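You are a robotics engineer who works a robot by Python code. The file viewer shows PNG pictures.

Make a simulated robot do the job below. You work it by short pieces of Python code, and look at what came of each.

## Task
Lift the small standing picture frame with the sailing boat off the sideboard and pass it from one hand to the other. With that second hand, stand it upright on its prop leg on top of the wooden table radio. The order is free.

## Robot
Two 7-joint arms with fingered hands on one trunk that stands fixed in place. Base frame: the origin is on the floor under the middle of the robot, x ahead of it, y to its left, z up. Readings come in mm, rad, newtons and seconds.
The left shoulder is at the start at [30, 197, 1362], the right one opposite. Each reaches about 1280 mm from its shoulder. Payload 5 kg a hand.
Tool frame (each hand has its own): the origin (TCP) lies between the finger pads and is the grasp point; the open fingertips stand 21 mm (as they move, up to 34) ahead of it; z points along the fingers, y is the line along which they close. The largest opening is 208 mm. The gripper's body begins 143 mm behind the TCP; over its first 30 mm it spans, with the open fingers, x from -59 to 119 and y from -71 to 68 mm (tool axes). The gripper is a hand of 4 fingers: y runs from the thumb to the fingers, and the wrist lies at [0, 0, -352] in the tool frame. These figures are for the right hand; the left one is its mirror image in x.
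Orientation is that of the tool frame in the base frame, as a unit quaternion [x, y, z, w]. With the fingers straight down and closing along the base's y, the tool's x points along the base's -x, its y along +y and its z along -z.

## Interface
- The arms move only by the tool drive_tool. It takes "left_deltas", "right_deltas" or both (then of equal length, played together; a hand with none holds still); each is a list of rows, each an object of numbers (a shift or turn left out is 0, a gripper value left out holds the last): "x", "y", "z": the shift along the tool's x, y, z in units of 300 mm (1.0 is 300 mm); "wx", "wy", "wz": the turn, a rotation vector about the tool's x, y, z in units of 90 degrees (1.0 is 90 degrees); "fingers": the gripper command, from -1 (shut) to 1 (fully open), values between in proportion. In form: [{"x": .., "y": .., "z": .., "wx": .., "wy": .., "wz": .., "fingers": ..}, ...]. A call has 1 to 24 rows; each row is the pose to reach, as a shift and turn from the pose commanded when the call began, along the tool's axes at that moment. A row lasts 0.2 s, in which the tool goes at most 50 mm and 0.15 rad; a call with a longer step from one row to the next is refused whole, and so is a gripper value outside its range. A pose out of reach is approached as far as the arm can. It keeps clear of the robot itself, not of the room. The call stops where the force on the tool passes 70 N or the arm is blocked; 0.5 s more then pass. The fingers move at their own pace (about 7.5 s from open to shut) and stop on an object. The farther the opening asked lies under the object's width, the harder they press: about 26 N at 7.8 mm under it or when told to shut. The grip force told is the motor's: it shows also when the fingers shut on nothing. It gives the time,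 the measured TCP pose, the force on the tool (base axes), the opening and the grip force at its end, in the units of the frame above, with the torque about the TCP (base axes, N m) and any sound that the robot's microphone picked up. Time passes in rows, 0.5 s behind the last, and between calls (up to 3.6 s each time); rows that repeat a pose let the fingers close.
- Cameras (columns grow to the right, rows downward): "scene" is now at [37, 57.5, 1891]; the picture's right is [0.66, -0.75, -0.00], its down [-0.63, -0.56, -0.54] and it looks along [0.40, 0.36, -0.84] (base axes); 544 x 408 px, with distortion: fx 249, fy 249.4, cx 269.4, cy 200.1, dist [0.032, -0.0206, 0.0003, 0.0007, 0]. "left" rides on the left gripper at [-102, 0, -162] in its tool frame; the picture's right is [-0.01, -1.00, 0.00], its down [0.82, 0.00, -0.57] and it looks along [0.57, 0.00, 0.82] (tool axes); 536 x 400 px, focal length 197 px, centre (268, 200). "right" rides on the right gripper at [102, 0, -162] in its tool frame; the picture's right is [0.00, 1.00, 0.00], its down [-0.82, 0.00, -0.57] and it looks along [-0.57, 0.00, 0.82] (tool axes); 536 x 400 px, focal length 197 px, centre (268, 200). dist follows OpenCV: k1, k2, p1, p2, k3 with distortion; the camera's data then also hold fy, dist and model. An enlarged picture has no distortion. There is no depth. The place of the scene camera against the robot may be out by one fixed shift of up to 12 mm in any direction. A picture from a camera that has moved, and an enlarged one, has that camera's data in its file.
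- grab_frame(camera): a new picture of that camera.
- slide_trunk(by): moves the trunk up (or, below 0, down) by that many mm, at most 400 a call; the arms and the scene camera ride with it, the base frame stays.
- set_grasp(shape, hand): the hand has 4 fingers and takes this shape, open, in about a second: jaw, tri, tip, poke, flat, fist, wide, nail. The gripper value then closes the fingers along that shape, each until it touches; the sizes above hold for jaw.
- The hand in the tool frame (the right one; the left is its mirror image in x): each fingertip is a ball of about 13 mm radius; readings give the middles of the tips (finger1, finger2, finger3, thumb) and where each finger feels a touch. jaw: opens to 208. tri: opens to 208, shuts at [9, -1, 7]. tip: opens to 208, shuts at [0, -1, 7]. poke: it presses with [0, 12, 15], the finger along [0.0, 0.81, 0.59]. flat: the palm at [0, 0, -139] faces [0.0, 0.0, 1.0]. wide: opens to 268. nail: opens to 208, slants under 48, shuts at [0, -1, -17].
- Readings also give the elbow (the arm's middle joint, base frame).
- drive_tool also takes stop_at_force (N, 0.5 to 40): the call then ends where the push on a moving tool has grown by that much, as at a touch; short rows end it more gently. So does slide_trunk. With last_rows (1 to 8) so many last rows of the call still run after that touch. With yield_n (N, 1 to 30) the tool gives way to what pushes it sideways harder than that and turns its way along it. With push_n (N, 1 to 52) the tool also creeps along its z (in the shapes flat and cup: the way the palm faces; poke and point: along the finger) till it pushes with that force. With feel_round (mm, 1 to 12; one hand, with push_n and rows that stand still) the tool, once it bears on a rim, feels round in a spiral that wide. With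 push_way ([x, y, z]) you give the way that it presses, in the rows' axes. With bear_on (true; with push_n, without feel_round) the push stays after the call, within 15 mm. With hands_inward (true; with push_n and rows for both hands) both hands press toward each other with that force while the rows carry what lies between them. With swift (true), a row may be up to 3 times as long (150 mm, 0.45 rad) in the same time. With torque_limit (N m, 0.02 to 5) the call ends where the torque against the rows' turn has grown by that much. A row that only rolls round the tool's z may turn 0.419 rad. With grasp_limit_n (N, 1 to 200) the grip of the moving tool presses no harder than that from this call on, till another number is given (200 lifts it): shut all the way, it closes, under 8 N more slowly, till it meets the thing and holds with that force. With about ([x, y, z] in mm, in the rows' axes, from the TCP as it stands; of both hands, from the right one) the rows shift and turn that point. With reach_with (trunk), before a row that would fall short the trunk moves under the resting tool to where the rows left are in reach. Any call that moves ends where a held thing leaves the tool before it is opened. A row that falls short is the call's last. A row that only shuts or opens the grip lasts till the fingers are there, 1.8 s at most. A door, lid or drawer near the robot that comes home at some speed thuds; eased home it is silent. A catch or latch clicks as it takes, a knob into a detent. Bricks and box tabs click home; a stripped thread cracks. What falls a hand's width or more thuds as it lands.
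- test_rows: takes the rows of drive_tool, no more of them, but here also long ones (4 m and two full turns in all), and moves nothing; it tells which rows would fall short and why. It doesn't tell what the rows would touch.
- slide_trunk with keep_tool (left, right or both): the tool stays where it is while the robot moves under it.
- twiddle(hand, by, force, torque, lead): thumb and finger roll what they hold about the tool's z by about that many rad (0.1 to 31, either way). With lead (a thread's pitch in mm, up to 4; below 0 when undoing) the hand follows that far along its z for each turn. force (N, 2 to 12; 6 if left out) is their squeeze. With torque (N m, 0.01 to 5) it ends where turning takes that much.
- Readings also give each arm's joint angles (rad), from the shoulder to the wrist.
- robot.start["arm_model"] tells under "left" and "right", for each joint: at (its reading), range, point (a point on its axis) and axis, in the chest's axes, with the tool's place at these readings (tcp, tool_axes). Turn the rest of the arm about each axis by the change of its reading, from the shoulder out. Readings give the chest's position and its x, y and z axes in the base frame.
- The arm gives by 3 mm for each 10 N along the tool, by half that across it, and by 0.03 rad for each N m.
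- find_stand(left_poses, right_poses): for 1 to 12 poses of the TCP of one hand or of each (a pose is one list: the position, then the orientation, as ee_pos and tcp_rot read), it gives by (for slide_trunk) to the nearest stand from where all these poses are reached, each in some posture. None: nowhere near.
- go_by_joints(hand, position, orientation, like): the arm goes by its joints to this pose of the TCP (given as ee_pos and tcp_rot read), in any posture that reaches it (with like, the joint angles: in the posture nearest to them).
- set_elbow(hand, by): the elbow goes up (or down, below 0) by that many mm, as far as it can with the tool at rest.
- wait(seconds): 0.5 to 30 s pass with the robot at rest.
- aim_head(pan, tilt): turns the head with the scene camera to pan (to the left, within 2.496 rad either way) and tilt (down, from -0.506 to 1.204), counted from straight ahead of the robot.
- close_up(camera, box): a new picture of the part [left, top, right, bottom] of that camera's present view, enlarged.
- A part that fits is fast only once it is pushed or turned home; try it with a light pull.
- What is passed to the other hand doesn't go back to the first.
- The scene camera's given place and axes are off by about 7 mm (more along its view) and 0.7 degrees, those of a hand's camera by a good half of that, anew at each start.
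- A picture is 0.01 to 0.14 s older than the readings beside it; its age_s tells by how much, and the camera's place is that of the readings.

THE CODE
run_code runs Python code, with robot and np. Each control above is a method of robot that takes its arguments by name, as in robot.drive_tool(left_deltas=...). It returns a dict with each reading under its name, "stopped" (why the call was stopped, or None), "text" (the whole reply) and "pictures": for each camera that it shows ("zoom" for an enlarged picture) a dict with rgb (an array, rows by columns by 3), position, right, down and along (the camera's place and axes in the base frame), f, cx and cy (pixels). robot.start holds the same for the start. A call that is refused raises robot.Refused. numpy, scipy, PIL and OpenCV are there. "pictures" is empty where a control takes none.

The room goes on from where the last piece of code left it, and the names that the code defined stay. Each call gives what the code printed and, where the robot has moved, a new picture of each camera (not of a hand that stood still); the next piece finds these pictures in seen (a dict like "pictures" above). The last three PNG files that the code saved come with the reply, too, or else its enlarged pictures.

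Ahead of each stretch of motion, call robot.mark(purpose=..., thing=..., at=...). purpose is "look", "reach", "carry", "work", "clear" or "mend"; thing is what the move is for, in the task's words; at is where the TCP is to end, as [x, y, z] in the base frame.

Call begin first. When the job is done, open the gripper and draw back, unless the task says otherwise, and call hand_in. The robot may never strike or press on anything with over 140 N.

Request:
begin()

```text
The code runs in /workdir/runs/start0.
clock: 0.0
left_ee_pos: [590.0, 612.4, 1278.5]
left_tcp_rot: [0.0, 1.0, -0.001, 0.0]
left_force: [0.8, 0.1, -0.2]
left_moment: [-0.01, 0.0, 0.03]
left_opening: 207.8
left_gripper_force: 0.1
left_shape: jaw
left_fingertips: [[-36.4, 117.3, 7.6], [0.2, 116.6, 8.8], [37.1, 117.3, 8.6], [0.2, -119.6, 5.9]]
left_joint angles: [0.201, 0.325, -0.38, 1.459, -0.19, 1.196, 1.072]
left_elbow: [213.8, 397.4, 1758.0]
right_ee_pos: [647.2, 84.8, 1346.6]
right_tcp_rot: [-0.001, 1.0, 0.0, 0.0]
right_force: [-0.5, -0.7, 0.6]
right_moment: [0.01, 0.01, 0.01]
right_opening: 208.1
right_gripper_force: 0.1
right_shape: jaw
right_fingertips: [[37.3, 116.0, 9.2], [-0.1, 116.6, 9.5], [-36.7, 116.3, 8.5], [0.7, -119.3, 6.6]]
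right_joint angles: [-0.538, 0.588, 0.024, 1.422, -0.319, 1.332, -0.906]
right_elbow: [289.8, -177.2, 1767.0]
trunk travel left (down, up): [-215.0, 275.0]
chest position: [4.8, 2.1, 1360.0]
chest axes: [[1.0, 0.0004, -0.0036], [-0.0004, 1.0, -0.0022], [0.0036, 0.0022, 1.0]]
head pan, tilt: [0.724, 1.002]
at 0 s; pictures: scene, right, left
```

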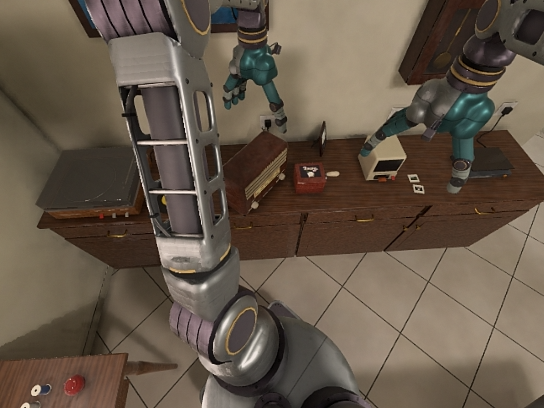

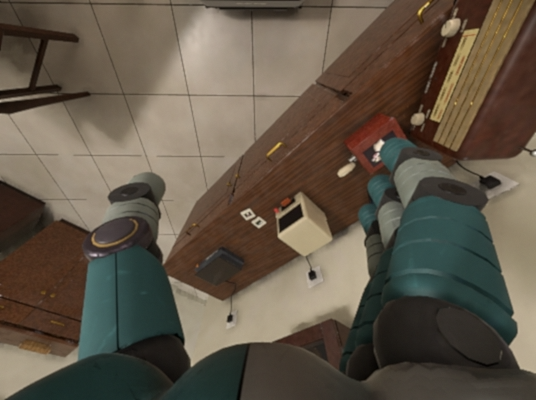

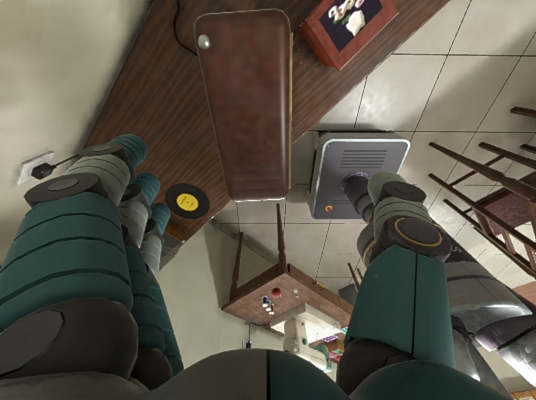

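```python
from PIL import Image
import json
print(robot.start.keys())
for k,v in robot.start['pictures'].items():
    print(k,{a:(b if a!='rgb' else b.shape) for a,b in v.items()})
print(robot.start['arm_model'])
r=robot.close_up(camera='scene',box=[210,100,370,220])
Image.fromarray(r['pictures']['zoom']['rgb']).save('a.png')
z1=r['pictures']['zoom']
print({a:(b if a!='rgb' else b.shape) for a,b in z1.items()})
r=robot.close_up(camera='scene',box=[285,110,365,170])
z2=r['pictures']['zoom']
Image.fromarray(r['pictures']['zoom']['rgb']).save('b.png')
print(r['text'])
```

```text
dict_keys(['stopped', 'text', 'clock', 'left_ee_pos', 'left_tcp_rot', 'left_force', 'left_moment', 'left_opening', 'left_gripper_force', 'left_shape', 'left_fingertips', 'left_joint angles', 'left_elbow', 'right_ee_pos', 'right_tcp_rot', 'right_force', 'right_moment', 'right_opening', 'right_gripper_force', 'right_shape', 'right_fingertips', 'right_joint angles', 'right_elbow', 'trunk travel left (down, up)', 'chest position', 'chest axes', 'head pan, tilt', 'pictures', 'arm_model'])
scene {'position': array([  37. ,   57.5, 1891. ]), 'right': array([ 0.6634, -0.7482, -0.0008]), 'down': array([-0.6324, -0.5602, -0.5351]), 'along': array([ 0.3999,  0.3555, -0.8448]), 'f': 249.0, 'cx': 269.4, 'cy': 200.1, 'fy': 249.4, 'dist': array([ 0.032 , -0.0206,  0.0003,  0.0007,  0.    ]), 'model': 'radial', 'age_s': 0.039, 'rgb': (408, 544, 3)}
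right {'position': array([ 545.2,   84.9, 1509.6]), 'right': array([ 0.0032,  1.    , -0.0021]), 'down': array([ 0.8212, -0.0014,  0.5706]), 'along': array([ 0.5706, -0.0035, -0.8212]), 'f': 196.6, 'cx': 268.0, 'cy': 200.0, 'age_s': 0.026, 'rgb': (400, 536, 3)}
left {'position': array([ 693.5,  614.6, 1440.7]), 'right': array([ 0.0053, -1.    ,  0.0031]), 'down': array([-0.8204, -0.0026,  0.5717]), 'along': array([-0.5717, -0.0055, -0.8204]), 'f': 196.6, 'cx': 268.0, 'cy': 200.0, 'age_s': 0.041, 'rgb': (400, 536, 3)}
{'left': {'at': [0.20159, 0.32533, -0.37996, 1.45875, -0.19024, 1.19538, 1.07233], 'range': [[-2.25147, 2.25147], [-1.46608, 2.05949], [-2.56563, 2.56563], [0.03491, 2.56563], [-2.86234, 2.86234], [-2.00713, 2.00713], [-3.00197, 3.00197]], 'point': [[25.7, 133.2, -165.1], [25.1, 193.9, 2.2], [69.6, 248.9, 127.1], [207.4, 394.7, 398.7], [332.6, 472.2, 387.3], [578.7, 606.2, 279.2], [579.1, 606.5, 209.2]], 'axis': [[-0.0034, 0.3408, 0.9401], [-0.1989, 0.9211, -0.3347], [-0.31, -0.3831, -0.8701], [-0.5296, 0.8296, -0.1766], [-0.8193, -0.4464, 0.3599], [-0.4785, 0.8781, -0.0001], [-0.0064, -0.0033, 1.0]], 'slides': [False, False, False, False, False, False, False], 'tcp': [580.9, 607.4, -72.9], 'tool_axes': [[-1.0, -0.0004, -0.0064], [-0.0004, 1.0, 0.0033], [0.0064, 0.0033, -1.0]]}, 'right': {'at': [-0.53669, 0.58853, 0.02513, 1.42244, -0.31922, 1.33151, -0.90495], 'range': [[-2.25147, 2.25147], [-1.46608, 2.05949], [-2.56563, 2.56563], [0.03491, 2.56563], [-2.86234, 2.86234], [-2.00713, 2.00713], [-3.00197, 3.00197]], 'point': [[25.7, -138.5, -165.7], [25.1, -199.9, 1.4], [93.1, -202.8, 127.7], [282.1, -183.4, 406.8], [406.0, -103.2, 414.2], [635.8, 77.3, 345.1], [636.2, 77.5, 275.1]], 'axis': [[0.0034, 0.345, -0.9386], [-0.5124, 0.8066, 0.2946], [0.4739, -0.0205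, 0.8804], [-0.5303, 0.7915, 0.3039], [0.7654, 0.6011, -0.23], [-0.6179, 0.7862, -0.0015], [0.0066, 0.0032, -1.0]], 'slides': [False, False, False, False, False, False, False], 'tcp': [638.1, 78.4, -7.0], 'tool_axes': [[-1.0, -0.0003, -0.0066], [-0.0003, 1.0, 0.0032], [0.0066, 0.0032, -1.0]]}}
{'position': array([  37. ,   57.5, 1891. ]), 'right': array([ 0.6634, -0.7482, -0.0008]), 'down': array([-0.6324, -0.5602, -0.5351]), 'along': array([ 0.3999,  0.3555, -0.8448]), 'f': 849.9, 'cx': 202.5, 'cy': 340.5, 'age_s': 0.039, 'rgb': (410, 544, 3)}
6.83 times; it has an f, cx and cy of its own
at 0 s; pictures: a.png, b.png
```

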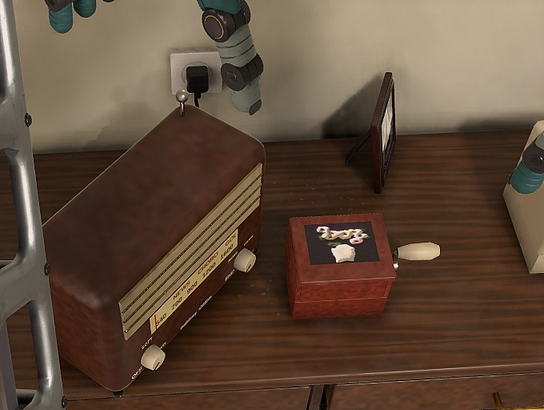

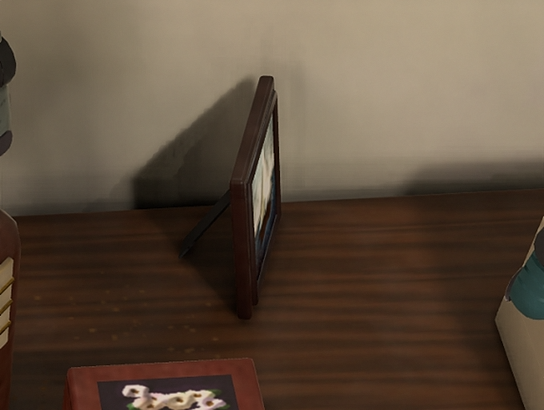

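```python
def cu(cam,box,name=None):
    r=robot.close_up(camera=cam,box=box); z=r['pictures']['zoom']
    if name: Image.fromarray(z['rgb']).save(name)
    return z
zr=cu('right',[330,100,490,260],'a.png')
zl=cu('left',[170,0,410,210],'b.png')
zs=cu('scene',[340,90,540,240],'c.png')
for z in (z2,zr,zl,zs): print({a:(b if a!='rgb' else b.shape) for a,b in z.items()})
```

```text
{'position': array([  37. ,   57.5, 1891. ]), 'right': array([ 0.6634, -0.7482, -0.0008]), 'down': array([-0.6324, -0.5602, -0.5351]), 'along': array([ 0.3999,  0.3555, -0.8448]), 'f': 1701.6, 'cx': -106.0, 'cy': 613.1, 'age_s': 0.039, 'rgb': (410, 544, 3)}
{'position': array([ 545.2,   84.9, 1509.6]), 'right': array([ 0.0032,  1.    , -0.0021]), 'down': array([ 0.8212, -0.0014,  0.5706]), 'along': array([ 0.5706, -0.0035, -0.8212]), 'f': 491.5, 'cx': -87.0, 'cy': 250.0, 'age_s': 0.026, 'rgb': (400, 536, 3)}
{'position': array([ 693.5,  614.6, 1440.7]), 'right': array([ 0.0053, -1.    ,  0.0031]), 'down': array([-0.8204, -0.0026,  0.5717]), 'along': array([-0.5717, -0.0055, -0.8204]), 'f': 374.4, 'cx': 226.1, 'cy': 381.0, 'age_s': 0.041, 'rgb': (400, 536, 3)}
{'position': array([  37. ,   57.5, 1891. ]), 'right': array([ 0.6634, -0.7482, -0.0008]), 'down': array([-0.6324, -0.5602, -0.5351]), 'along': array([ 0.3999,  0.3555, -0.8448]), 'f': 682.5, 'cx': -192.0, 'cy': 300.1, 'age_s': 0.039, 'rgb': (410, 544, 3)}
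at 0 s; pictures: a.png, b.png, c.png
```

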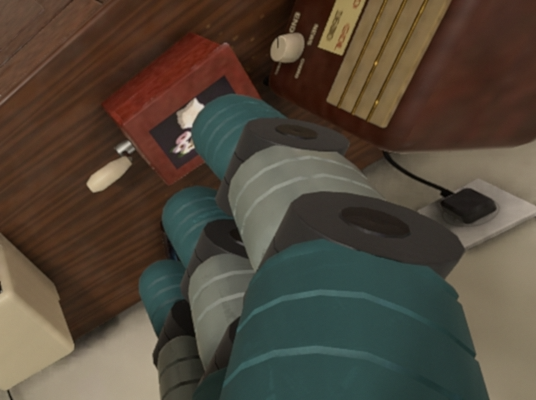

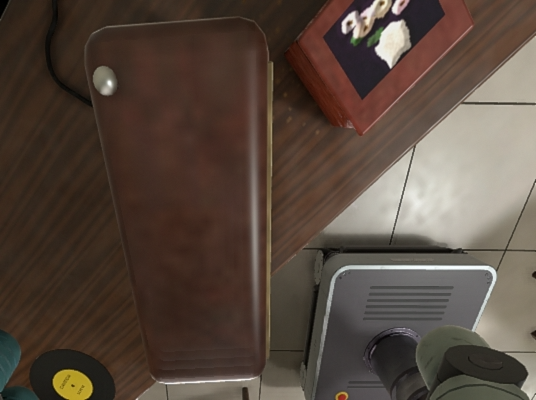

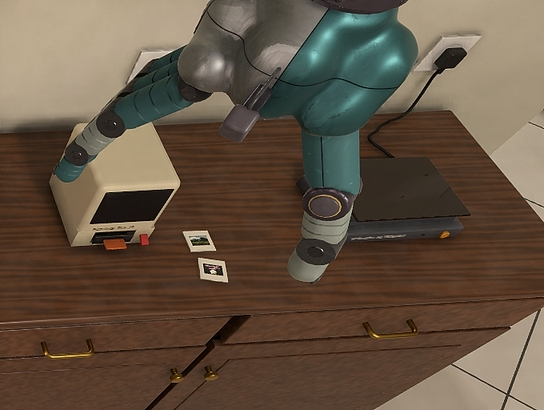

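```python
import cv2
from scipy.spatial.transform import Rotation as Rot
np.set_printoptions(precision=3,suppress=True)
def ray(p,uv):
    u,v=uv
    if 'dist' in p:
        K=np.array([[p['f'],0,p['cx']],[0,p.get('fy',p['f']),p['cy']],[0,0,1]])
        x,y=cv2.undistortPoints(np.array([[[u,v]]],float),K,np.array(p['dist']))[0,0]
    else:
        x=(u-p['cx'])/p['f']; y=(v-p['cy'])/p['f']
    d=x*np.array(p['right'])+y*np.array(p['down'])+np.array(p['along'])
    return np.array(p['position'],float),d/np.linalg.norm(d)
def tri(*obs):
    A=np.zeros((3,3));b=np.zeros(3);R=[]
    for p,uv in obs:
        o,d=ray(p,uv);M=np.eye(3)-np.outer(d,d);A+=M;b+=M@o;R.append((o,M))
    X=np.linalg.solve(A,b)
    return X,[round(float(np.linalg.norm(M@(X-o))),1) for o,M in R]
def onz(p,uv,z):
    o,d=ray(p,uv);return o+d*(z-o[2])/d[2]
def proj(p,X):
    X=np.atleast_2d(X)-np.array(p['position'])
    c=np.stack([X@p['right'],X@p['down'],X@p['along']],1)
    x=c[:,0]/c[:,2];y=c[:,1]/c[:,2]
    if 'dist' in p:
        k1,k2,p1,p2,k3=p['dist'];r2=x*x+y*y;k=1+k1*r2+k2*r2*r2
        x,y=x*k+2*p1*x*y+p2*(r2+2*x*x),y*k+p1*(r2+2*y*y)+2*p2*x*y
    return np.stack([p['cx']+p['f']*x,p['cy']+p.get('fy',p['f'])*y],1)
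print('ball',tri((z1,(182,96)),(zl,(105,80))))
print('box fl',tri((z1,(298,282)),(zl,(361,134))))
print('box fr',tri((z1,(395,277)),(zl,(473,27)),(zr,(104,106))))
print('knob',tri((z1,(246,260)),(zr,(284,47))))
print('crank',tri((z1,(438,250)),(zr,(90,186))))
print('box br',tri((z1,(383,213)),(zr,(168,184))))
S0=robot.start['pictures']
for k in S0: Image.fromarray(S0[k]['rgb']).resize((1088,816) if k=='scene' else (1072,800),Image.LANCZOS).save(k+'0.png')
```

```text
ball (array([ 721.308,  708.51 , 1053.804]), [3.2, 3.2])
box fl (array([681.122, 444.394, 884.494]), [1.3, 1.3])
box fr (array([773.187, 338.599, 879.855]), [11.8, 6.5, 17.3])
knob (array([688.062, 547.646, 850.258]), [5.1, 5.1])
crank (array([857.912, 322.593, 901.45 ]), [4.4, 4.4])
box br (array([841.124, 414.386, 928.092]), [3.9, 3.9])
at 0 s; pictures: scene0.png, right0.png, left0.png
```

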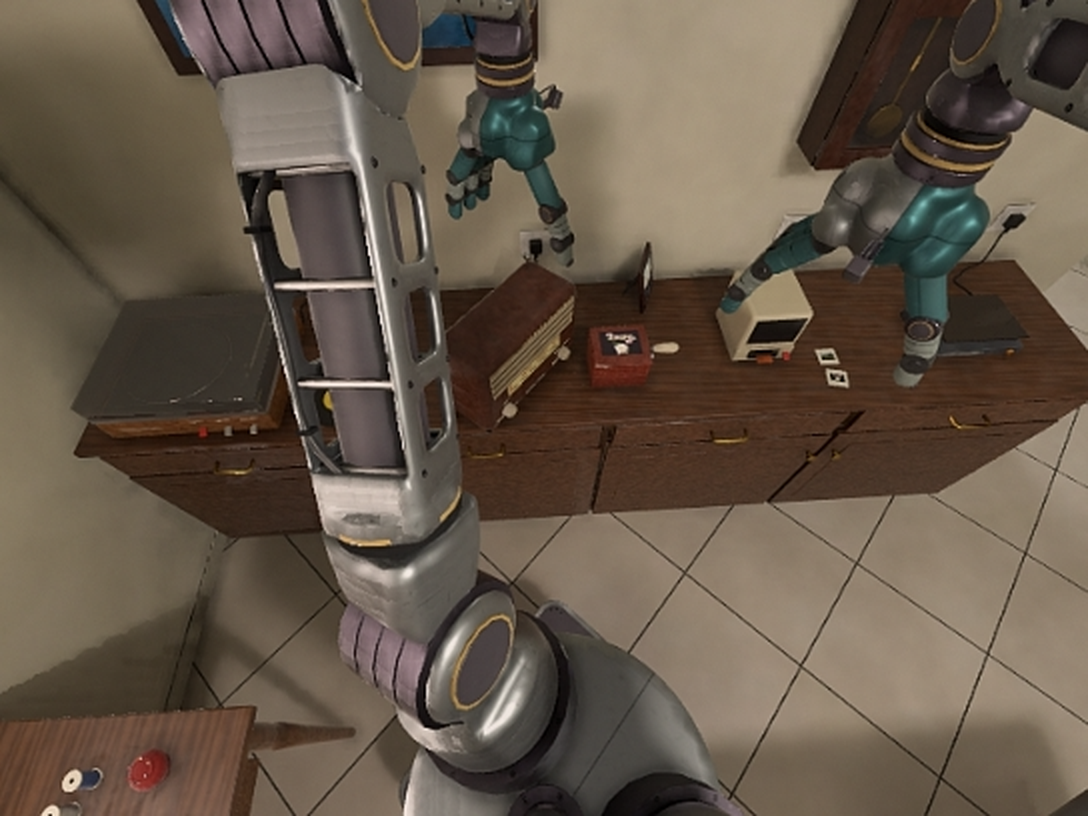

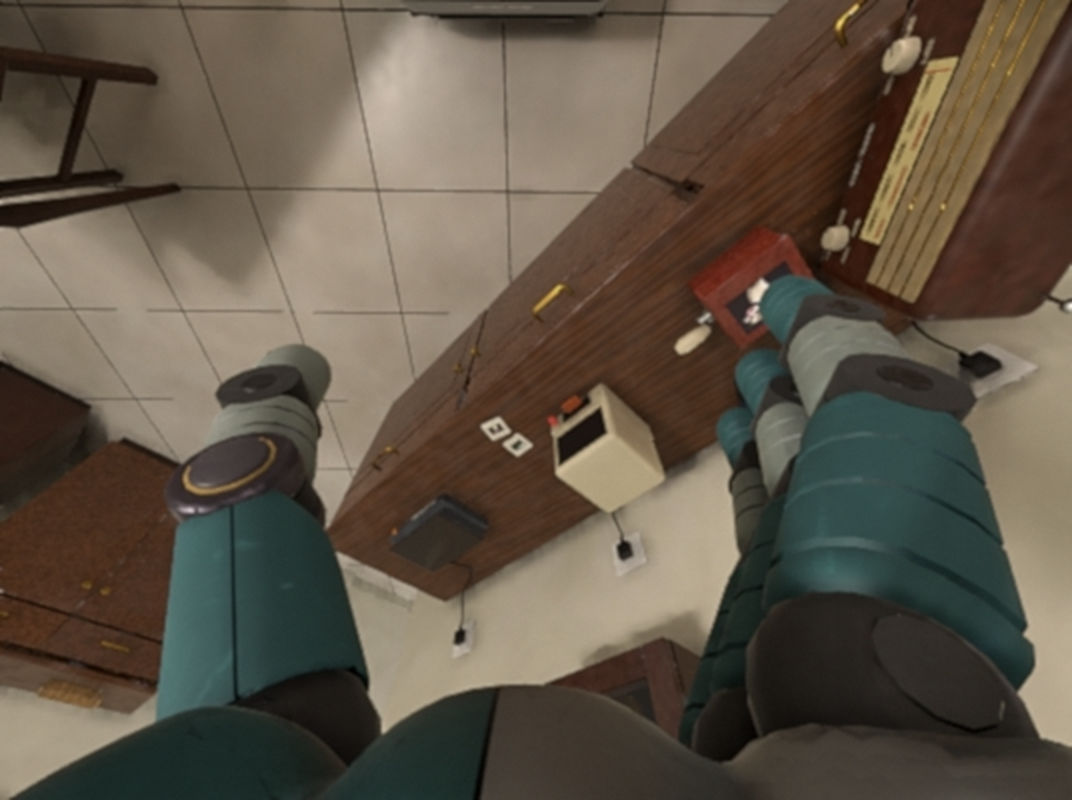

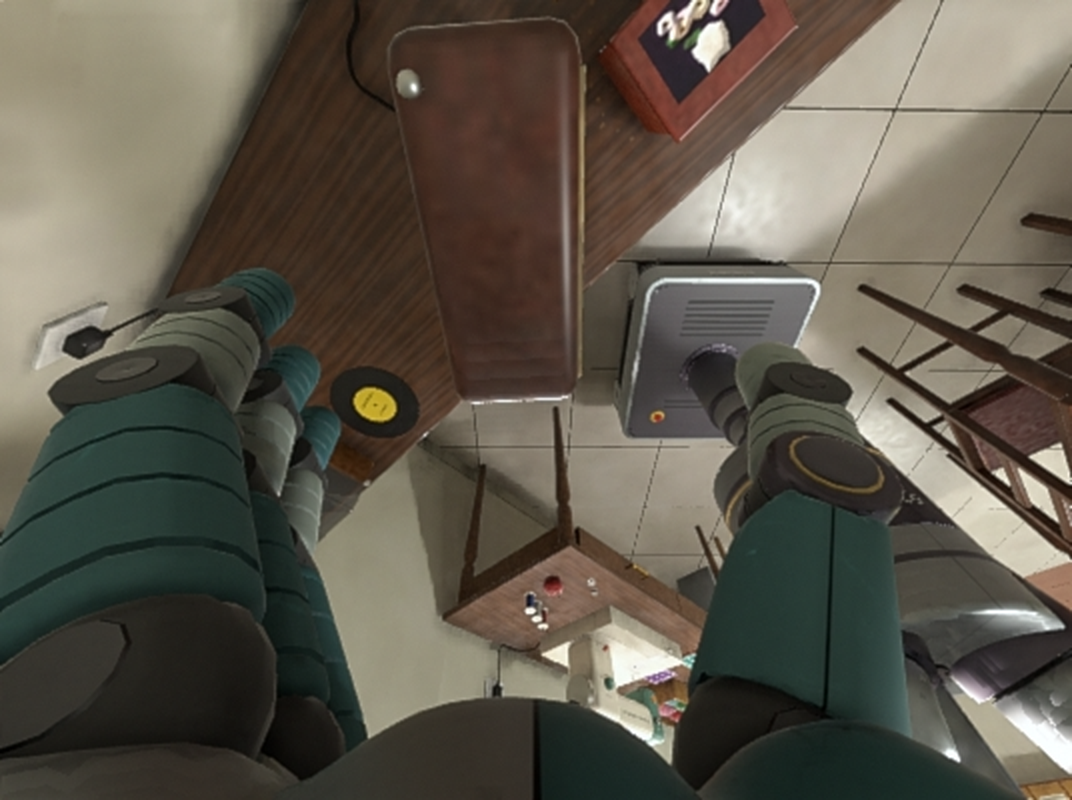

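```python
R0=S0['right'];L0=S0['left'];C0=S0['scene']
print('slide1',tri((zs,(199,240)),(R0,(517/2,444/2))))
print('slide2',tri((zs,(213,269)),(R0,(495/2,428/2))))
print('corner',tri((C0,(1014/2,261/2)),(R0,(447/2,600/2))))
for Z in (790,800,810):
    print(Z)
    print('wall',onz(z2,(30,217),Z),onz(z2,(540,188),Z),onz(C0,(507,130.5),Z))
    print('front',onz(C0,(306,210),Z),onz(C0,(430,204),Z))
    print('frame near bottom',onz(z2,(245,318),Z),'far bottom',onz(z2,(279,226),Z),'leg',onz(z2,(183,257),Z))
zf=cu('scene',[305,116,341,160],'a.png')
print({a:(b if a!='rgb' else b.shape) for a,b in zf.items()})
im=Image.fromarray(zf['rgb']);a=(np.array(im)/255.)**0.55*255
Image.fromarray(a.astype('uint8')).resize((1088,820),Image.BICUBIC).save('a.png')
zrad=cu('scene',[215,125,300,220],'b.png')
zrr=cu('right',[396,0,536,170],'c.png')
```

```text
slide1 (array([1131.732,   32.626,  842.349]), [6.7, 6.7])
slide2 (array([1105.06 ,  -17.609,  820.072]), [7.6, 7.6])
corner (array([2177.753, -292.799,  638.595]), [5.9, 5.9])
790
wall [954.317 708.81  790.   ] [1290.161  384.667  790.   ] [1928.133 -249.103  790.   ]
front [637.286 341.515 790.   ] [1086.277 -110.762  790.   ]
frame near bottom [983.21  494.168 790.   ] far bottom [1093.267  534.975  790.   ] leg [1005.756  576.731  790.   ]
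800
wall [945.985 702.895 800.   ] [1278.779  381.696  800.   ] [1910.956 -246.318  800.   ]
front [631.834 338.936 800.   ] [1076.747 -109.233  800.   ]
frame near bottom [974.615 490.202 800.   ] far bottom [1083.674  530.639  800.   ] leg [996.957 572.015 800.   ]
810
wall [937.654 696.979 810.   ] [1267.397  378.724  810.   ] [1893.78  -243.533  810.   ]
front [626.382 336.356 810.   ] [1067.217 -107.705  810.   ]
frame near bottom [966.021 486.236 810.   ] far bottom [1074.08   526.302  810.   ] leg [988.158 567.299 810.   ]
{'position': array([  37. ,   57.5, 1891. ]), 'right': array([ 0.663, -0.748, -0.001]), 'down': array([-0.632, -0.56 , -0.535]), 'along': array([ 0.4  ,  0.355, -0.845]), 'f': 2335.0, 'cx': -228.7, 'cy': 783.9, 'age_s': 0.039, 'rgb': (410, 544, 3)}
at 0 s; pictures: a.png, b.png, c.png
```

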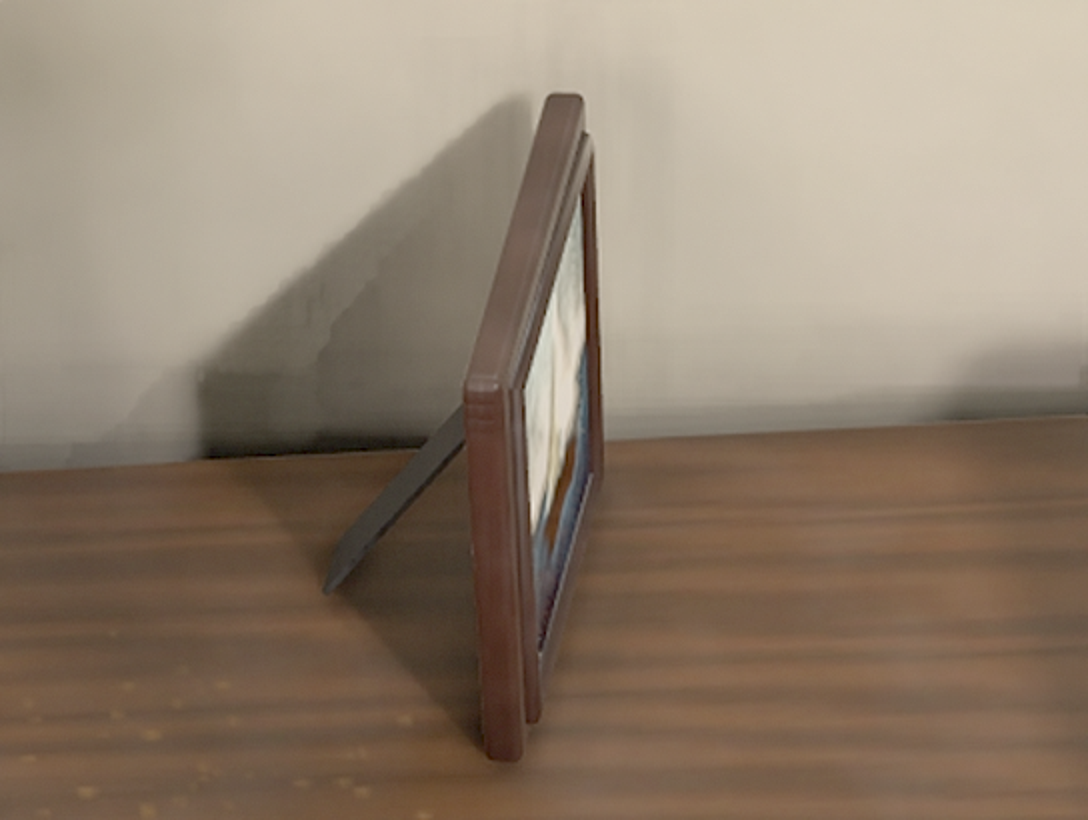

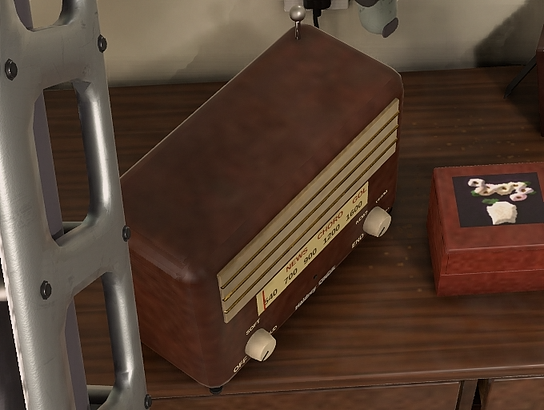

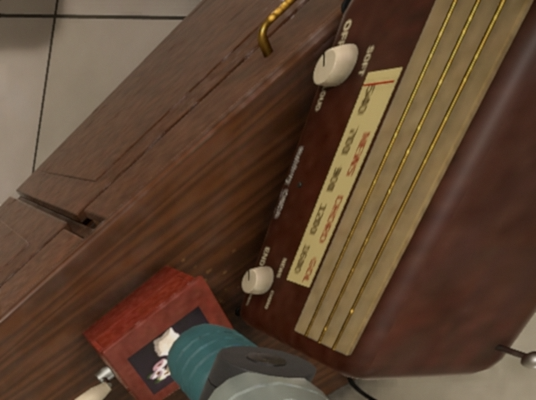

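```python
from scipy.optimize import least_squares
OBS={
'knobN':[('s',zrad,(263,348)),('r',zrr,(324,69))],
'knobF':[('s',zrad,(380,223)),('r',zrr,(249,281))],
'dialBN':[('s',zrad,(259,315)),('r',zrr,(366,72))],
'dialBF':[('s',zrad,(367,206)),('r',zrr,(287,280))],
'grBF':[('s',zrad,(396,157)),('r',zrr,(295,331))],
'grTF':[('s',zrad,(398,99)),('r',zrr,(349,355)),('l',zl,(272,62))],
'ball':[('s',zrad,(297,14)),('r',zrr,(529,361)),('l',zl,(105,80))],
'antbase':[('s',zrad,(297,40)),('r',zrr,(498,347))],
'boxFL':[('s',z1,(298,282)),('r',zrr,(205,277)),('l',zl,(361,134))],
'boxFR':[('s',z1,(395,277)),('l',zl,(473,27))],
'boxBFL':[('s',z1,(293,320)),('r',zrr,(170,266))],
'slide1':[('s',zs,(199,240)),('r',R0,(517/2-.25,444/2-.25))],
'slide2':[('s',zs,(213,269)),('r',R0,(495/2-.25,428/2-.25))],
}
def corr(p,e):
    # e: shift (cam axes) 3, rotvec (cam axes) 3
    A=np.stack([p['right'],p['down'],p['along']],1)
    q=dict(p);q['position']=np.array(p['position'])+A@e[:3]
    B=A@Rot.from_rotvec(e[3:]).as_matrix()
    q['right'],q['down'],q['along']=B.T
    return q
def BA(OBS):
    names=list(OBS)
    X0=np.concatenate([tri(*[(p,uv) for c,p,uv in OBS[n]])[0] for n in names])
    def f(x):
        E={'s':x[:6],'r':x[6:12],'l':x[12:18]};res=[]
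        for i,n in enumerate(names):
            X=x[18+3*i:21+3*i]
            for c,p,uv in OBS[n]:
                res+=list((proj(corr(p,E[c]),X)[0]-uv)/1.5)
        res+=list(x[:3]/6)+list(x[3:6]/0.008)
        for o in (6,12): res+=list(x[o:o+3]/2.5)+list(x[o+3:o+6]/0.0045)
        return np.array(res)
    s=least_squares(f,np.concatenate([np.zeros(18),X0]),x_scale=np.concatenate([[1,1,1,.001,.001,.001]*3,np.ones(len(X0))]),loss='soft_l1')
    x=s.x;E={'s':x[:6],'r':x[6:12],'l':x[12:18]}
    P={n:x[18+3*i:21+3*i] for i,n in enumerate(names)}
    for n in names: print(n,P[n],[np.round(proj(corr(p,E[c]),P[n])[0]-uv,1).tolist() for c,p,uv in OBS[n]])
    print(E)
    return E,P
E,P=BA(OBS)
```

```text
knobN [472.152 545.509 829.72 ] [[0.2, 0.5], [0.4, 0.3]]
knobF [697.246 559.27  829.647] [[0.4, 3.2], [1.6, 1.5]]
dialBN [479.912 555.561 880.086] [[0.2, 0.5], [0.4, 0.3]]
dialBF [682.674 570.779 875.797] [[-0.2, -1.4], [-0.9, -0.9]]
grBF [731.499 569.544 926.438] [[-0.2, -3.3], [-1.1, -1.7]]
grTF [ 734.4    574.334 1010.885] [[0.1, 0.1], [-0.2, 1.2], [-0.3, 0.7]]
ball [ 719.715  710.912 1059.217] [[0.9, 2.2], [1.3, -1.0], [-0.0, -1.4]]
antbase [ 717.817  711.615 1025.917] [[0.0, -0.5], [-0.2, -0.4]]
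boxFL [677.187 451.01  899.45 ] [[-0.2, -0.4], [-0.8, 1.7], [-0.4, 2.1]]
boxFR [774.732 351.551 900.311] [[-1.2, 0.4], [0.5, -0.3]]
boxBFL [680.317 452.846 801.864] [[-0.6, -2.4], [-1.4, -0.8]]
slide1 [1065.051   41.814  913.111] [[0.1, 0.0], [0.3, -0.1]]
slide2 [1045.542   -5.426  888.247] [[-0.1, -0.0], [-0.3, 0.1]]
{'s': array([-0.909, -1.904,  5.516,  0.006, -0.005, -0.001]), 'r': array([-1.565, -0.366, -0.016, -0.   , -0.001, -0.004]), 'l': array([-0.822,  0.412, -0.482, -0.001, -0.002,  0.002])}
at 0 s; pictures: none, as the robot has not moved
```

```python
OBS.pop('slide1');OBS.pop('slide2')
E,P=BA(OBS)
def faxes(yaw,tilt):
    u=np.array([np.cos(yaw),np.sin(yaw),0]);b=np.array([-np.sin(yaw),np.cos(yaw),0]);z=np.array([0,0,1.])
    v=np.cos(tilt)*z+np.sin(tilt)*b; n=np.cos(tilt)*b-np.sin(tilt)*z  # n points to the back
    return u,v,n
for cam,Z in ((corr(zf,E['s']),798),(zf,798),(corr(zf,E['s']),785)):
    def f(x):
        O=np.array([x[0],x[1],Z]);u,v,n=faxes(x[2],x[3]);W,H,T,m,t2=x[4:9]
        pts=[(O,(486,760)),(O-T*n,(523,758)),(O+H*v,(464,386)),(O+H*v-T*n,(501,385)),(O+H*v+W*u,(548,93)),(O+H*v+W*u-T*n,(584,93)),
         (O+m*u+m*v-(T+t2)*n,(541,721)),(O+(W-m)*u+m*v-(T+t2)*n,(604,478)),(O+(W-m)*u+(H-m)*v-(T+t2)*n,(593,133))]
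        return np.concatenate([proj(cam,X)[0]-np.array(uv)/2 for X,uv in pts])
    s=least_squares(f,[975,490,.35,.2,125,170,12,5,5]);print(s.x,np.abs(s.fun).max())
    O=np.array([s.x[0],s.x[1],Z]);u,v,n=faxes(s.x[2],0)
    for uv in ((326,594),(334,553)):
        X=onz(cam,np.array(uv)/2,Z)-O;print('leg',X@u,X@n)
l=corr(zl,E['l'])
for uv in ((86,30),(266,16),(266,380),(151,382)): print(onz(l,uv,1020))
```

```text
knobN [472.156 545.45  829.845] [[0.2, 0.5], [0.4, 0.3]]
knobF [697.223 559.219 829.755] [[0.4, 3.2], [1.6, 1.5]]
dialBN [479.916 555.511 880.191] [[0.2, 0.5], [0.3, 0.3]]
dialBF [682.66  570.737 875.887] [[-0.2, -1.4], [-0.9, -0.9]]
grBF [731.488 569.518 926.494] [[-0.2, -3.3], [-1.1, -1.7]]
grTF [ 734.41   574.33  1010.917] [[0.1, 0.1], [-0.2, 1.2], [-0.3, 0.7]]
ball [ 719.721  710.906 1059.237] [[0.9, 2.2], [1.3, -1.0], [-0.0, -1.4]]
antbase [ 717.83   711.625 1025.928] [[0.0, -0.5], [-0.2, -0.4]]
boxFL [677.199 451.006 899.504] [[-0.2, -0.4], [-0.8, 1.7], [-0.4, 2.1]]
boxFR [774.741 351.567 900.385] [[-1.2, 0.4], [0.5, -0.3]]
boxBFL [680.277 452.783 802.032] [[-0.6, -2.4], [-1.4, -0.8]]
{'s': array([-0.932, -1.941,  5.53 ,  0.006, -0.005, -0.002]), 'r': array([-1.575, -0.379, -0.009, -0.   , -0.001, -0.004]), 'l': array([-0.821,  0.414, -0.493, -0.001, -0.002,  0.002])}
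[977.679 509.888   0.429   0.212 129.308 149.901  10.862   8.345   4.193] 1.6494303188660524
leg 54.33145503301263 62.76556424963252
leg 72.85795116415953 64.08477652635733
[972.428 495.189   0.426   0.215 128.375 150.227  10.839   8.329   4.187] 1.5134088093307128
leg 53.628372059183704 62.63885010290939
leg 72.02013738698068 63.950483825215976
[988.871 515.242   0.429   0.212 130.851 151.689  10.992   8.445   4.243] 1.6494300803622082
leg 54.979820447756474 63.514578968172174
leg 73.72740304574174 64.84953405443325
[ 753.834  730.715 1020.   ]
[ 762.687  582.005 1020.   ]
[ 400.666  558.996 1020.   ]
[ 397.191  716.939 1020.   ]
at 0 s; pictures: none, as the robot has not moved
```

```python
W,H,T=129.,150.,11.
def Fpose(O,yaw,tilt=0.212):
    u,v,n=faxes(yaw,tilt);M=np.eye(4);M[:3,0]=u;M[:3,1]=n;M[:3,2]=v;M[:3,3]=O;return M  # x right, y back, z up
def Gr(uu,vv,t,ysign,nn=-6.5):
    # tool pose in frame coords; t: angle of tool z below +u (deg); ysign +1: fingers on the back
    t=np.radians(t);z=np.array([np.cos(t),0,-np.sin(t)]);y=np.array([0,ysign,0.]);x=np.cross(y,z)
    M=np.eye(4);M[:3,:3]=np.stack([x,y,z],1);M[:3,3]=[uu,nn,vv];return M
def p7(M): return [float(a) for a in M[:3,3]]+[float(a) for a in Rot.from_matrix(M[:3,:3]).as_quat()]
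F0=Fpose([977,506,798],0.428)
for (uu,vv,t) in ((20,80,35),(20,110,25),(20,110,15)):
    r=robot.find_stand(right_poses=[p7(F0@Gr(uu,vv,t,-1))]);print('R pick',uu,vv,t,r['text'])
for (uu,vv,t) in ((20,85,40),(30,122,50),(55,125,70),(64,125,80),(64,125,90)):
  for ys in (1,-1):
    r=robot.find_stand(left_poses=[p7(F0@Gr(uu,vv,t,ys))]);print('L pick',uu,vv,t,ys,r['text'])
def Fat(c,yaw):
    u,v,n=faxes(yaw,0);return Fpose(np.array(c)-W/2*u-28*n,yaw)
for yaw in (3,15,25,40):
  for t in (0,15,30):
    r=robot.find_stand(right_poses=[p7(Fat([575,645,1027],np.radians(yaw))@Gr(20,85,t,-1))]);print('R place',yaw,t,r['text'])
for yaw in (-60,-75,-90,-110):
  for t in (180,160):
    r=robot.find_stand(right_poses=[p7(Fat([540,645,1027],np.radians(yaw))@Gr(W-20,85,t,1))]);print('R place rt',yaw,t,r['text'])
```

```text
R pick 20 80 35 by: None
R pick 20 110 25 by: None
R pick 20 110 15 by: None
L pick 20 85 40 1 by: -200.0
L pick 20 85 40 -1 by: -200.0
L pick 30 122 50 1 by: -100.0
L pick 30 122 50 -1 by: -100.0
L pick 55 125 70 1 by: None
L pick 55 125 70 -1 by: None
L pick 64 125 80 1 by: None
L pick 64 125 80 -1 by: None
L pick 64 125 90 1 by: None
L pick 64 125 90 -1 by: None
R place 3 0 by: -200.0
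R place 3 15 by: -100.0
R place 3 30 by: 0.0
R place 15 0 by: -200.0
R place 15 15 by: -100.0
R place 15 30 by: 0.0
R place 25 0 by: 0.0
R place 25 15 by: 0.0
R place 25 30 by: 0.0
R place 40 0 by: 0.0
R place 40 15 by: 0.0
R place 40 30 by: 0.0
R place rt -60 180 by: -200.0
R place rt -60 160 by: -100.0
R place rt -75 180 by: -200.0
R place rt -75 160 by: -100.0
R place rt -90 180 by: 0.0
R place rt -90 160 by: 0.0
R place rt -110 180 by: 0.0
R place rt -110 160 by: 0.0
at 0 s; pictures: scene
```

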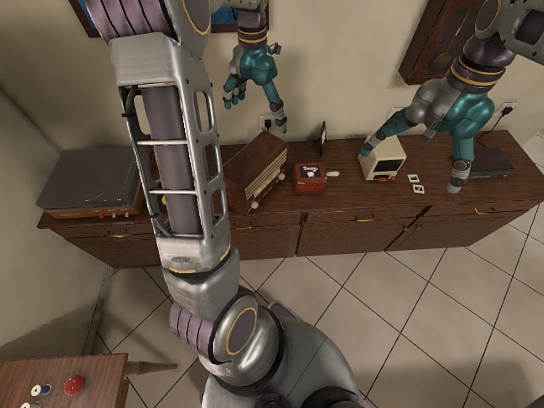

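```python
def M7(p,q):
    M=np.eye(4);M[:3,:3]=Rot.from_quat(q).as_matrix();M[:3,3]=p;return M
def meas(r,h): return M7(r[h+'_ee_pos'],r[h+'_tcp_rot'])
CMD={h:meas(robot.start,h) for h in ('left','right')}
def Tr(x=0,y=0,z=0):
    M=np.eye(4);M[:3,3]=[x,y,z];return M
def fing(mm): return float(np.clip(mm/104.-1,-1,1))
def row(M0,M,g=None):
    D=np.linalg.inv(M0)@M;w=Rot.from_matrix(D[:3,:3]).as_rotvec()/(np.pi/2);p=D[:3,3]/300
    d=dict(x=float(p[0]),y=float(p[1]),z=float(p[2]),wx=float(w[0]),wy=float(w[1]),wz=float(w[2]))
    if g is not None:d['fingers']=fing(g)
    return d
GL=Gr(28,118,42,1);GR=Gr(W-18,78,165,1)
for yaw,hc,pc in ((-58,[590,380,1075],[520,641,1027]),(-58,[590,380,1075],[550,643,1027]),(-50,[590,380,1075],[500,641,1027])):
    FH=Fat(hc,np.radians(yaw));FP=Fat(pc,np.radians(yaw))
    Ls=[F0@GL@Tr(z=-120),F0@GL,Tr(-30,-20,120)@F0@GL,FH@GL,FH@GL,Tr(z=80)@FH@GL@Tr(z=-180),Tr(z=80)@FH@GL@Tr(z=-180),Tr(z=80)@FH@GL@Tr(z=-180)]
    Rs=[CMD['right']]*3+[FH@GR@Tr(z=-100),FH@GR,FH@GR,Tr(z=40)@FP@GR,FP@GR]
    r=robot.test_rows(left_deltas=[row(CMD['left'],M) for M in Ls],right_deltas=[row(CMD['right'],M) for M in Rs])
    print(yaw,pc,r['text'],np.linalg.norm((FP@GR@Tr(z=-352))[:3,3]-[30,-197,1362]))
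```

```text
-58 [520, 641, 1027] every row is in reach
left fingertips at the last pose, as now bent (base frame): [[629.0, 569.0, 1389.0], [611.0, 587.0, 1362.0], [593.0, 605.0, 1335.0], [414.0, 465.0, 1413.0]]
right fingertips at the last pose, as now bent (base frame): [[622.0, 669.0, 1115.0], [621.0, 657.0, 1080.0], [620.0, 645.0, 1045.0], [427.0, 534.0, 1130.0]] 879.5119502507481
-58 [550, 643, 1027] every row is in reach
left fingertips at the last pose, as now bent (base frame): [[629.0, 569.0, 1389.0], [611.0, 587.0, 1362.0], [593.0, 605.0, 1335.0], [414.0, 465.0, 1413.0]]
right fingertips at the last pose, as now bent (base frame): [[652.0, 671.0, 1115.0], [651.0, 659.0, 1080.0], [650.0, 647.0, 1045.0], [457.0, 536.0, 1130.0]] 904.5663349657572
-50 [500, 641, 1027] every row is in reach
left fingertips at the last pose, as now bent (base frame): [[602.0, 573.0, 1389.0], [582.0, 588.0, 1362.0], [562.0, 603.0, 1335.0], [404.0, 440.0, 1413.0]]
right fingertips at the last pose, as now bent (base frame): [[597.0, 683.0, 1115.0], [597.0, 671.0, 1080.0], [598.0, 659.0, 1045.0], [423.0, 522.0, 1130.0]] 916.7180704219477
at 0 s; pictures: scene
```

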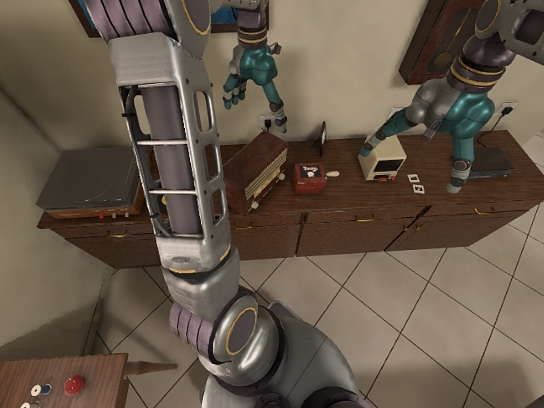

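```python
from math import comb
def ease(N,a=0.25):
    t=np.arange(1,N+1)/N;vm=1/(1-a)
    return np.where(t<a,vm*t*t/(2*a),np.where(t>1-a,1-vm*(1-t)**2/(2*a),vm*(t-a/2)))
def path(M0,M1,N,ctrl=(),rs=(0,1),a=0.25):
    Pn=[M0[:3,3]]+[np.array(c,float) for c in ctrl]+[M1[:3,3]];n=len(Pn)-1
    tt=np.linspace(0,1,400)[:,None]
    B=sum(comb(n,i)*tt**i*(1-tt)**(n-i)*Pn[i] for i in range(n+1))
    L=np.concatenate([[0],np.cumsum(np.linalg.norm(np.diff(B,axis=0),axis=1)+1e-9)]);L/=L[-1]
    w=Rot.from_matrix(M0[:3,:3].T@M1[:3,:3]).as_rotvec();out=[]
    for s in ease(N,a):
        M=np.eye(4);M[:3,3]=[np.interp(s,L,B[:,k]) for k in range(3)]
        sr=np.clip((s-rs[0])/(rs[1]-rs[0]),0,1)
        M[:3,:3]=M0[:3,:3]@Rot.from_rotvec(w*sr).as_matrix();out.append(M)
    return out
def steps(M0,Ms):
    A=[M0]+list(Ms)
    return (round(max(np.linalg.norm(b[:3,3]-a[:3,3]) for a,b in zip(A,A[1:])),1),round(max(Rot.from_matrix(a[:3,:3].T@b[:3,:3]).magnitude() for a,b in zip(A,A[1:])),3))
def mkrows(h,Ms,g):
    gs=g if isinstance(g,(list,np.ndarray)) else [g]*len(Ms)
    return [row(CMD[h],M,x) for M,x in zip(Ms,gs)]
def drive(left=None,right=None,lg=None,rg=None,test=False,**kw):
    a={}
    if left is not None:a['left_deltas']=mkrows('left',left,lg)
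    if right is not None:a['right_deltas']=mkrows('right',right,rg)
    if test:
        for h,Ms in (('left',left),('right',right)):
            if Ms is not None:print(h,steps(CMD[h],Ms))
        r=robot.test_rows(**a);print(r['text']);return r
    global last
    r=robot.drive_tool(**a,**kw);last=r
    for h,Ms in (('left',left),('right',right)):
        if Ms is not None: CMD[h]=Ms[-1].copy() if not r['stopped'] else meas(r,h)
    print(r['text']);return r
pre=F0@GL@Tr(z=-125)
Lp=path(CMD['left'],pre,20,ctrl=[(F0@GL@Tr(z=-300))[:3,3]+[0,30,50]])
r=drive(left=Lp,lg=80,test=True)
if 'every row is in reach' in r['text']:
    robot.mark(purpose='reach',thing='small standing picture frame with the sailing boat',at=[float(a) for a in (F0@GL)[:3,3]])
    r=drive(left=Lp,lg=80)
```

```text
left (np.float64(29.3), 0.066)
every row is in reach
left fingertips at the last pose, as now bent (base frame): [[880.0, 633.0, 996.0], [860.0, 617.0, 969.0], [840.0, 602.0, 943.0], [955.0, 406.0, 1020.0]]
clock: 5.2
left_ee_pos: [902.0, 511.6, 999.6]
left_tcp_rot: [-0.233, 0.879, -0.008, 0.415]
left_force: [0.6, -0.4, 0.4]
left_moment: [0.01, -0.01, 0.05]
left_opening: 80.1
left_gripper_force: 0.0
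left_shape: jaw
left_fingertips: [[-37.0, 53.2, 8.4], [-0.5, 53.5, 8.2], [37.6, 53.0, 8.0], [-0.2, -55.2, 4.7]]
left_joint angles: [0.391, 0.808, -0.052, 1.709, 0.089, -0.363, 1.421]
left_elbow: [377.6, 437.7, 1593.3]
right_ee_pos: [646.9, 84.7, 1346.7]
right_tcp_rot: [-0.001, 1.0, 0.0, -0.001]
right_force: [-1.1, -1.1, 0.0]
right_moment: [-0.01, -0.03, 0.01]
right_opening: 208.1
right_gripper_force: 0.1
right_shape: jaw
right_fingertips: [[37.3, 116.0, 9.2], [-0.1, 116.6, 9.5], [-36.7, 116.3, 8.5], [0.7, -119.3, 6.6]]
right_joint angles: [-0.538, 0.588, 0.026, 1.422, -0.319, 1.333, -0.904]
right_elbow: [290.9, -178.5, 1767.4]
left joints allow a turn about the tool's z of: [3.316, -3.84]
trunk travel left (down, up): [-215.0, 275.0]
chest position: [5.8, 1.5, 1361.0]
chest axes: [[1.0, 0.0, -0.0041], [0.0, 1.0, -0.0018], [0.0041, 0.0018, 1.0]]
head pan, tilt: [0.724, 1.002]
at 5 s; pictures: scene, left
```

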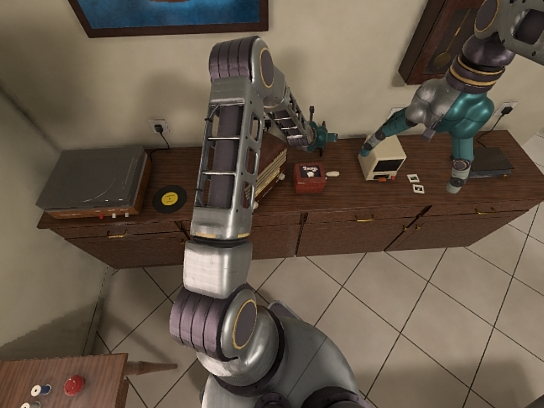

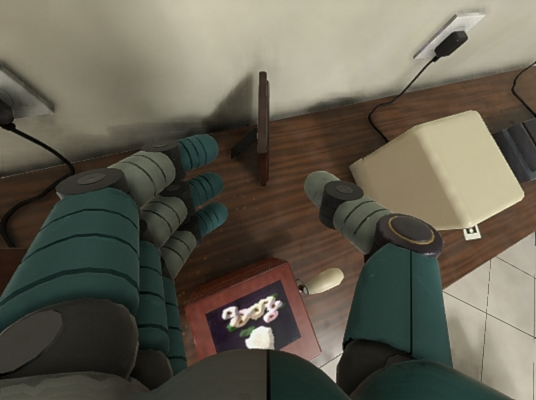

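```python
L1=seen['left']
def show(z,name,g=0.6,k=2,lines=None):
    a=((z['rgb']/255.)**g*255).astype('uint8')
    a=cv2.resize(a,None,fx=k,fy=k,interpolation=cv2.INTER_CUBIC)
    if lines is not None:
        for Ln in lines:
            p=(proj(z,np.array(Ln))*k*16).round().astype(np.int32)
            cv2.polylines(a,[p],False,(0,255,0),1,cv2.LINE_AA,4)
    Image.fromarray(a).save(name)
zl2=cu('left',[190,62,330,194]);show(zl2,'a.png')
zl3=cu('left',[175,240,355,370]);show(zl3,'b.png')
def fp(F,*p): return (F@np.array([*p,1.]))[:3]
for p in ((0,0,0),(0,-T,0),(0,0,H),(0,-T,H),(W,0,H),(W,-T,H)): print(p,2*proj(zl2,fp(F0,*p)))
```

```text
(0, 0, 0) [[563.621 761.759]]
(0, -11.0, 0) [[595.936 761.716]]
(0, 0, 150.0) [[551.978 563.728]]
(0, -11.0, 150.0) [[602.49  563.665]]
(129.0, 0, 150.0) [[554.523  72.762]]
(129.0, -11.0, 150.0) [[599.923  72.715]]
at 5 s; pictures: a.png, b.png
```

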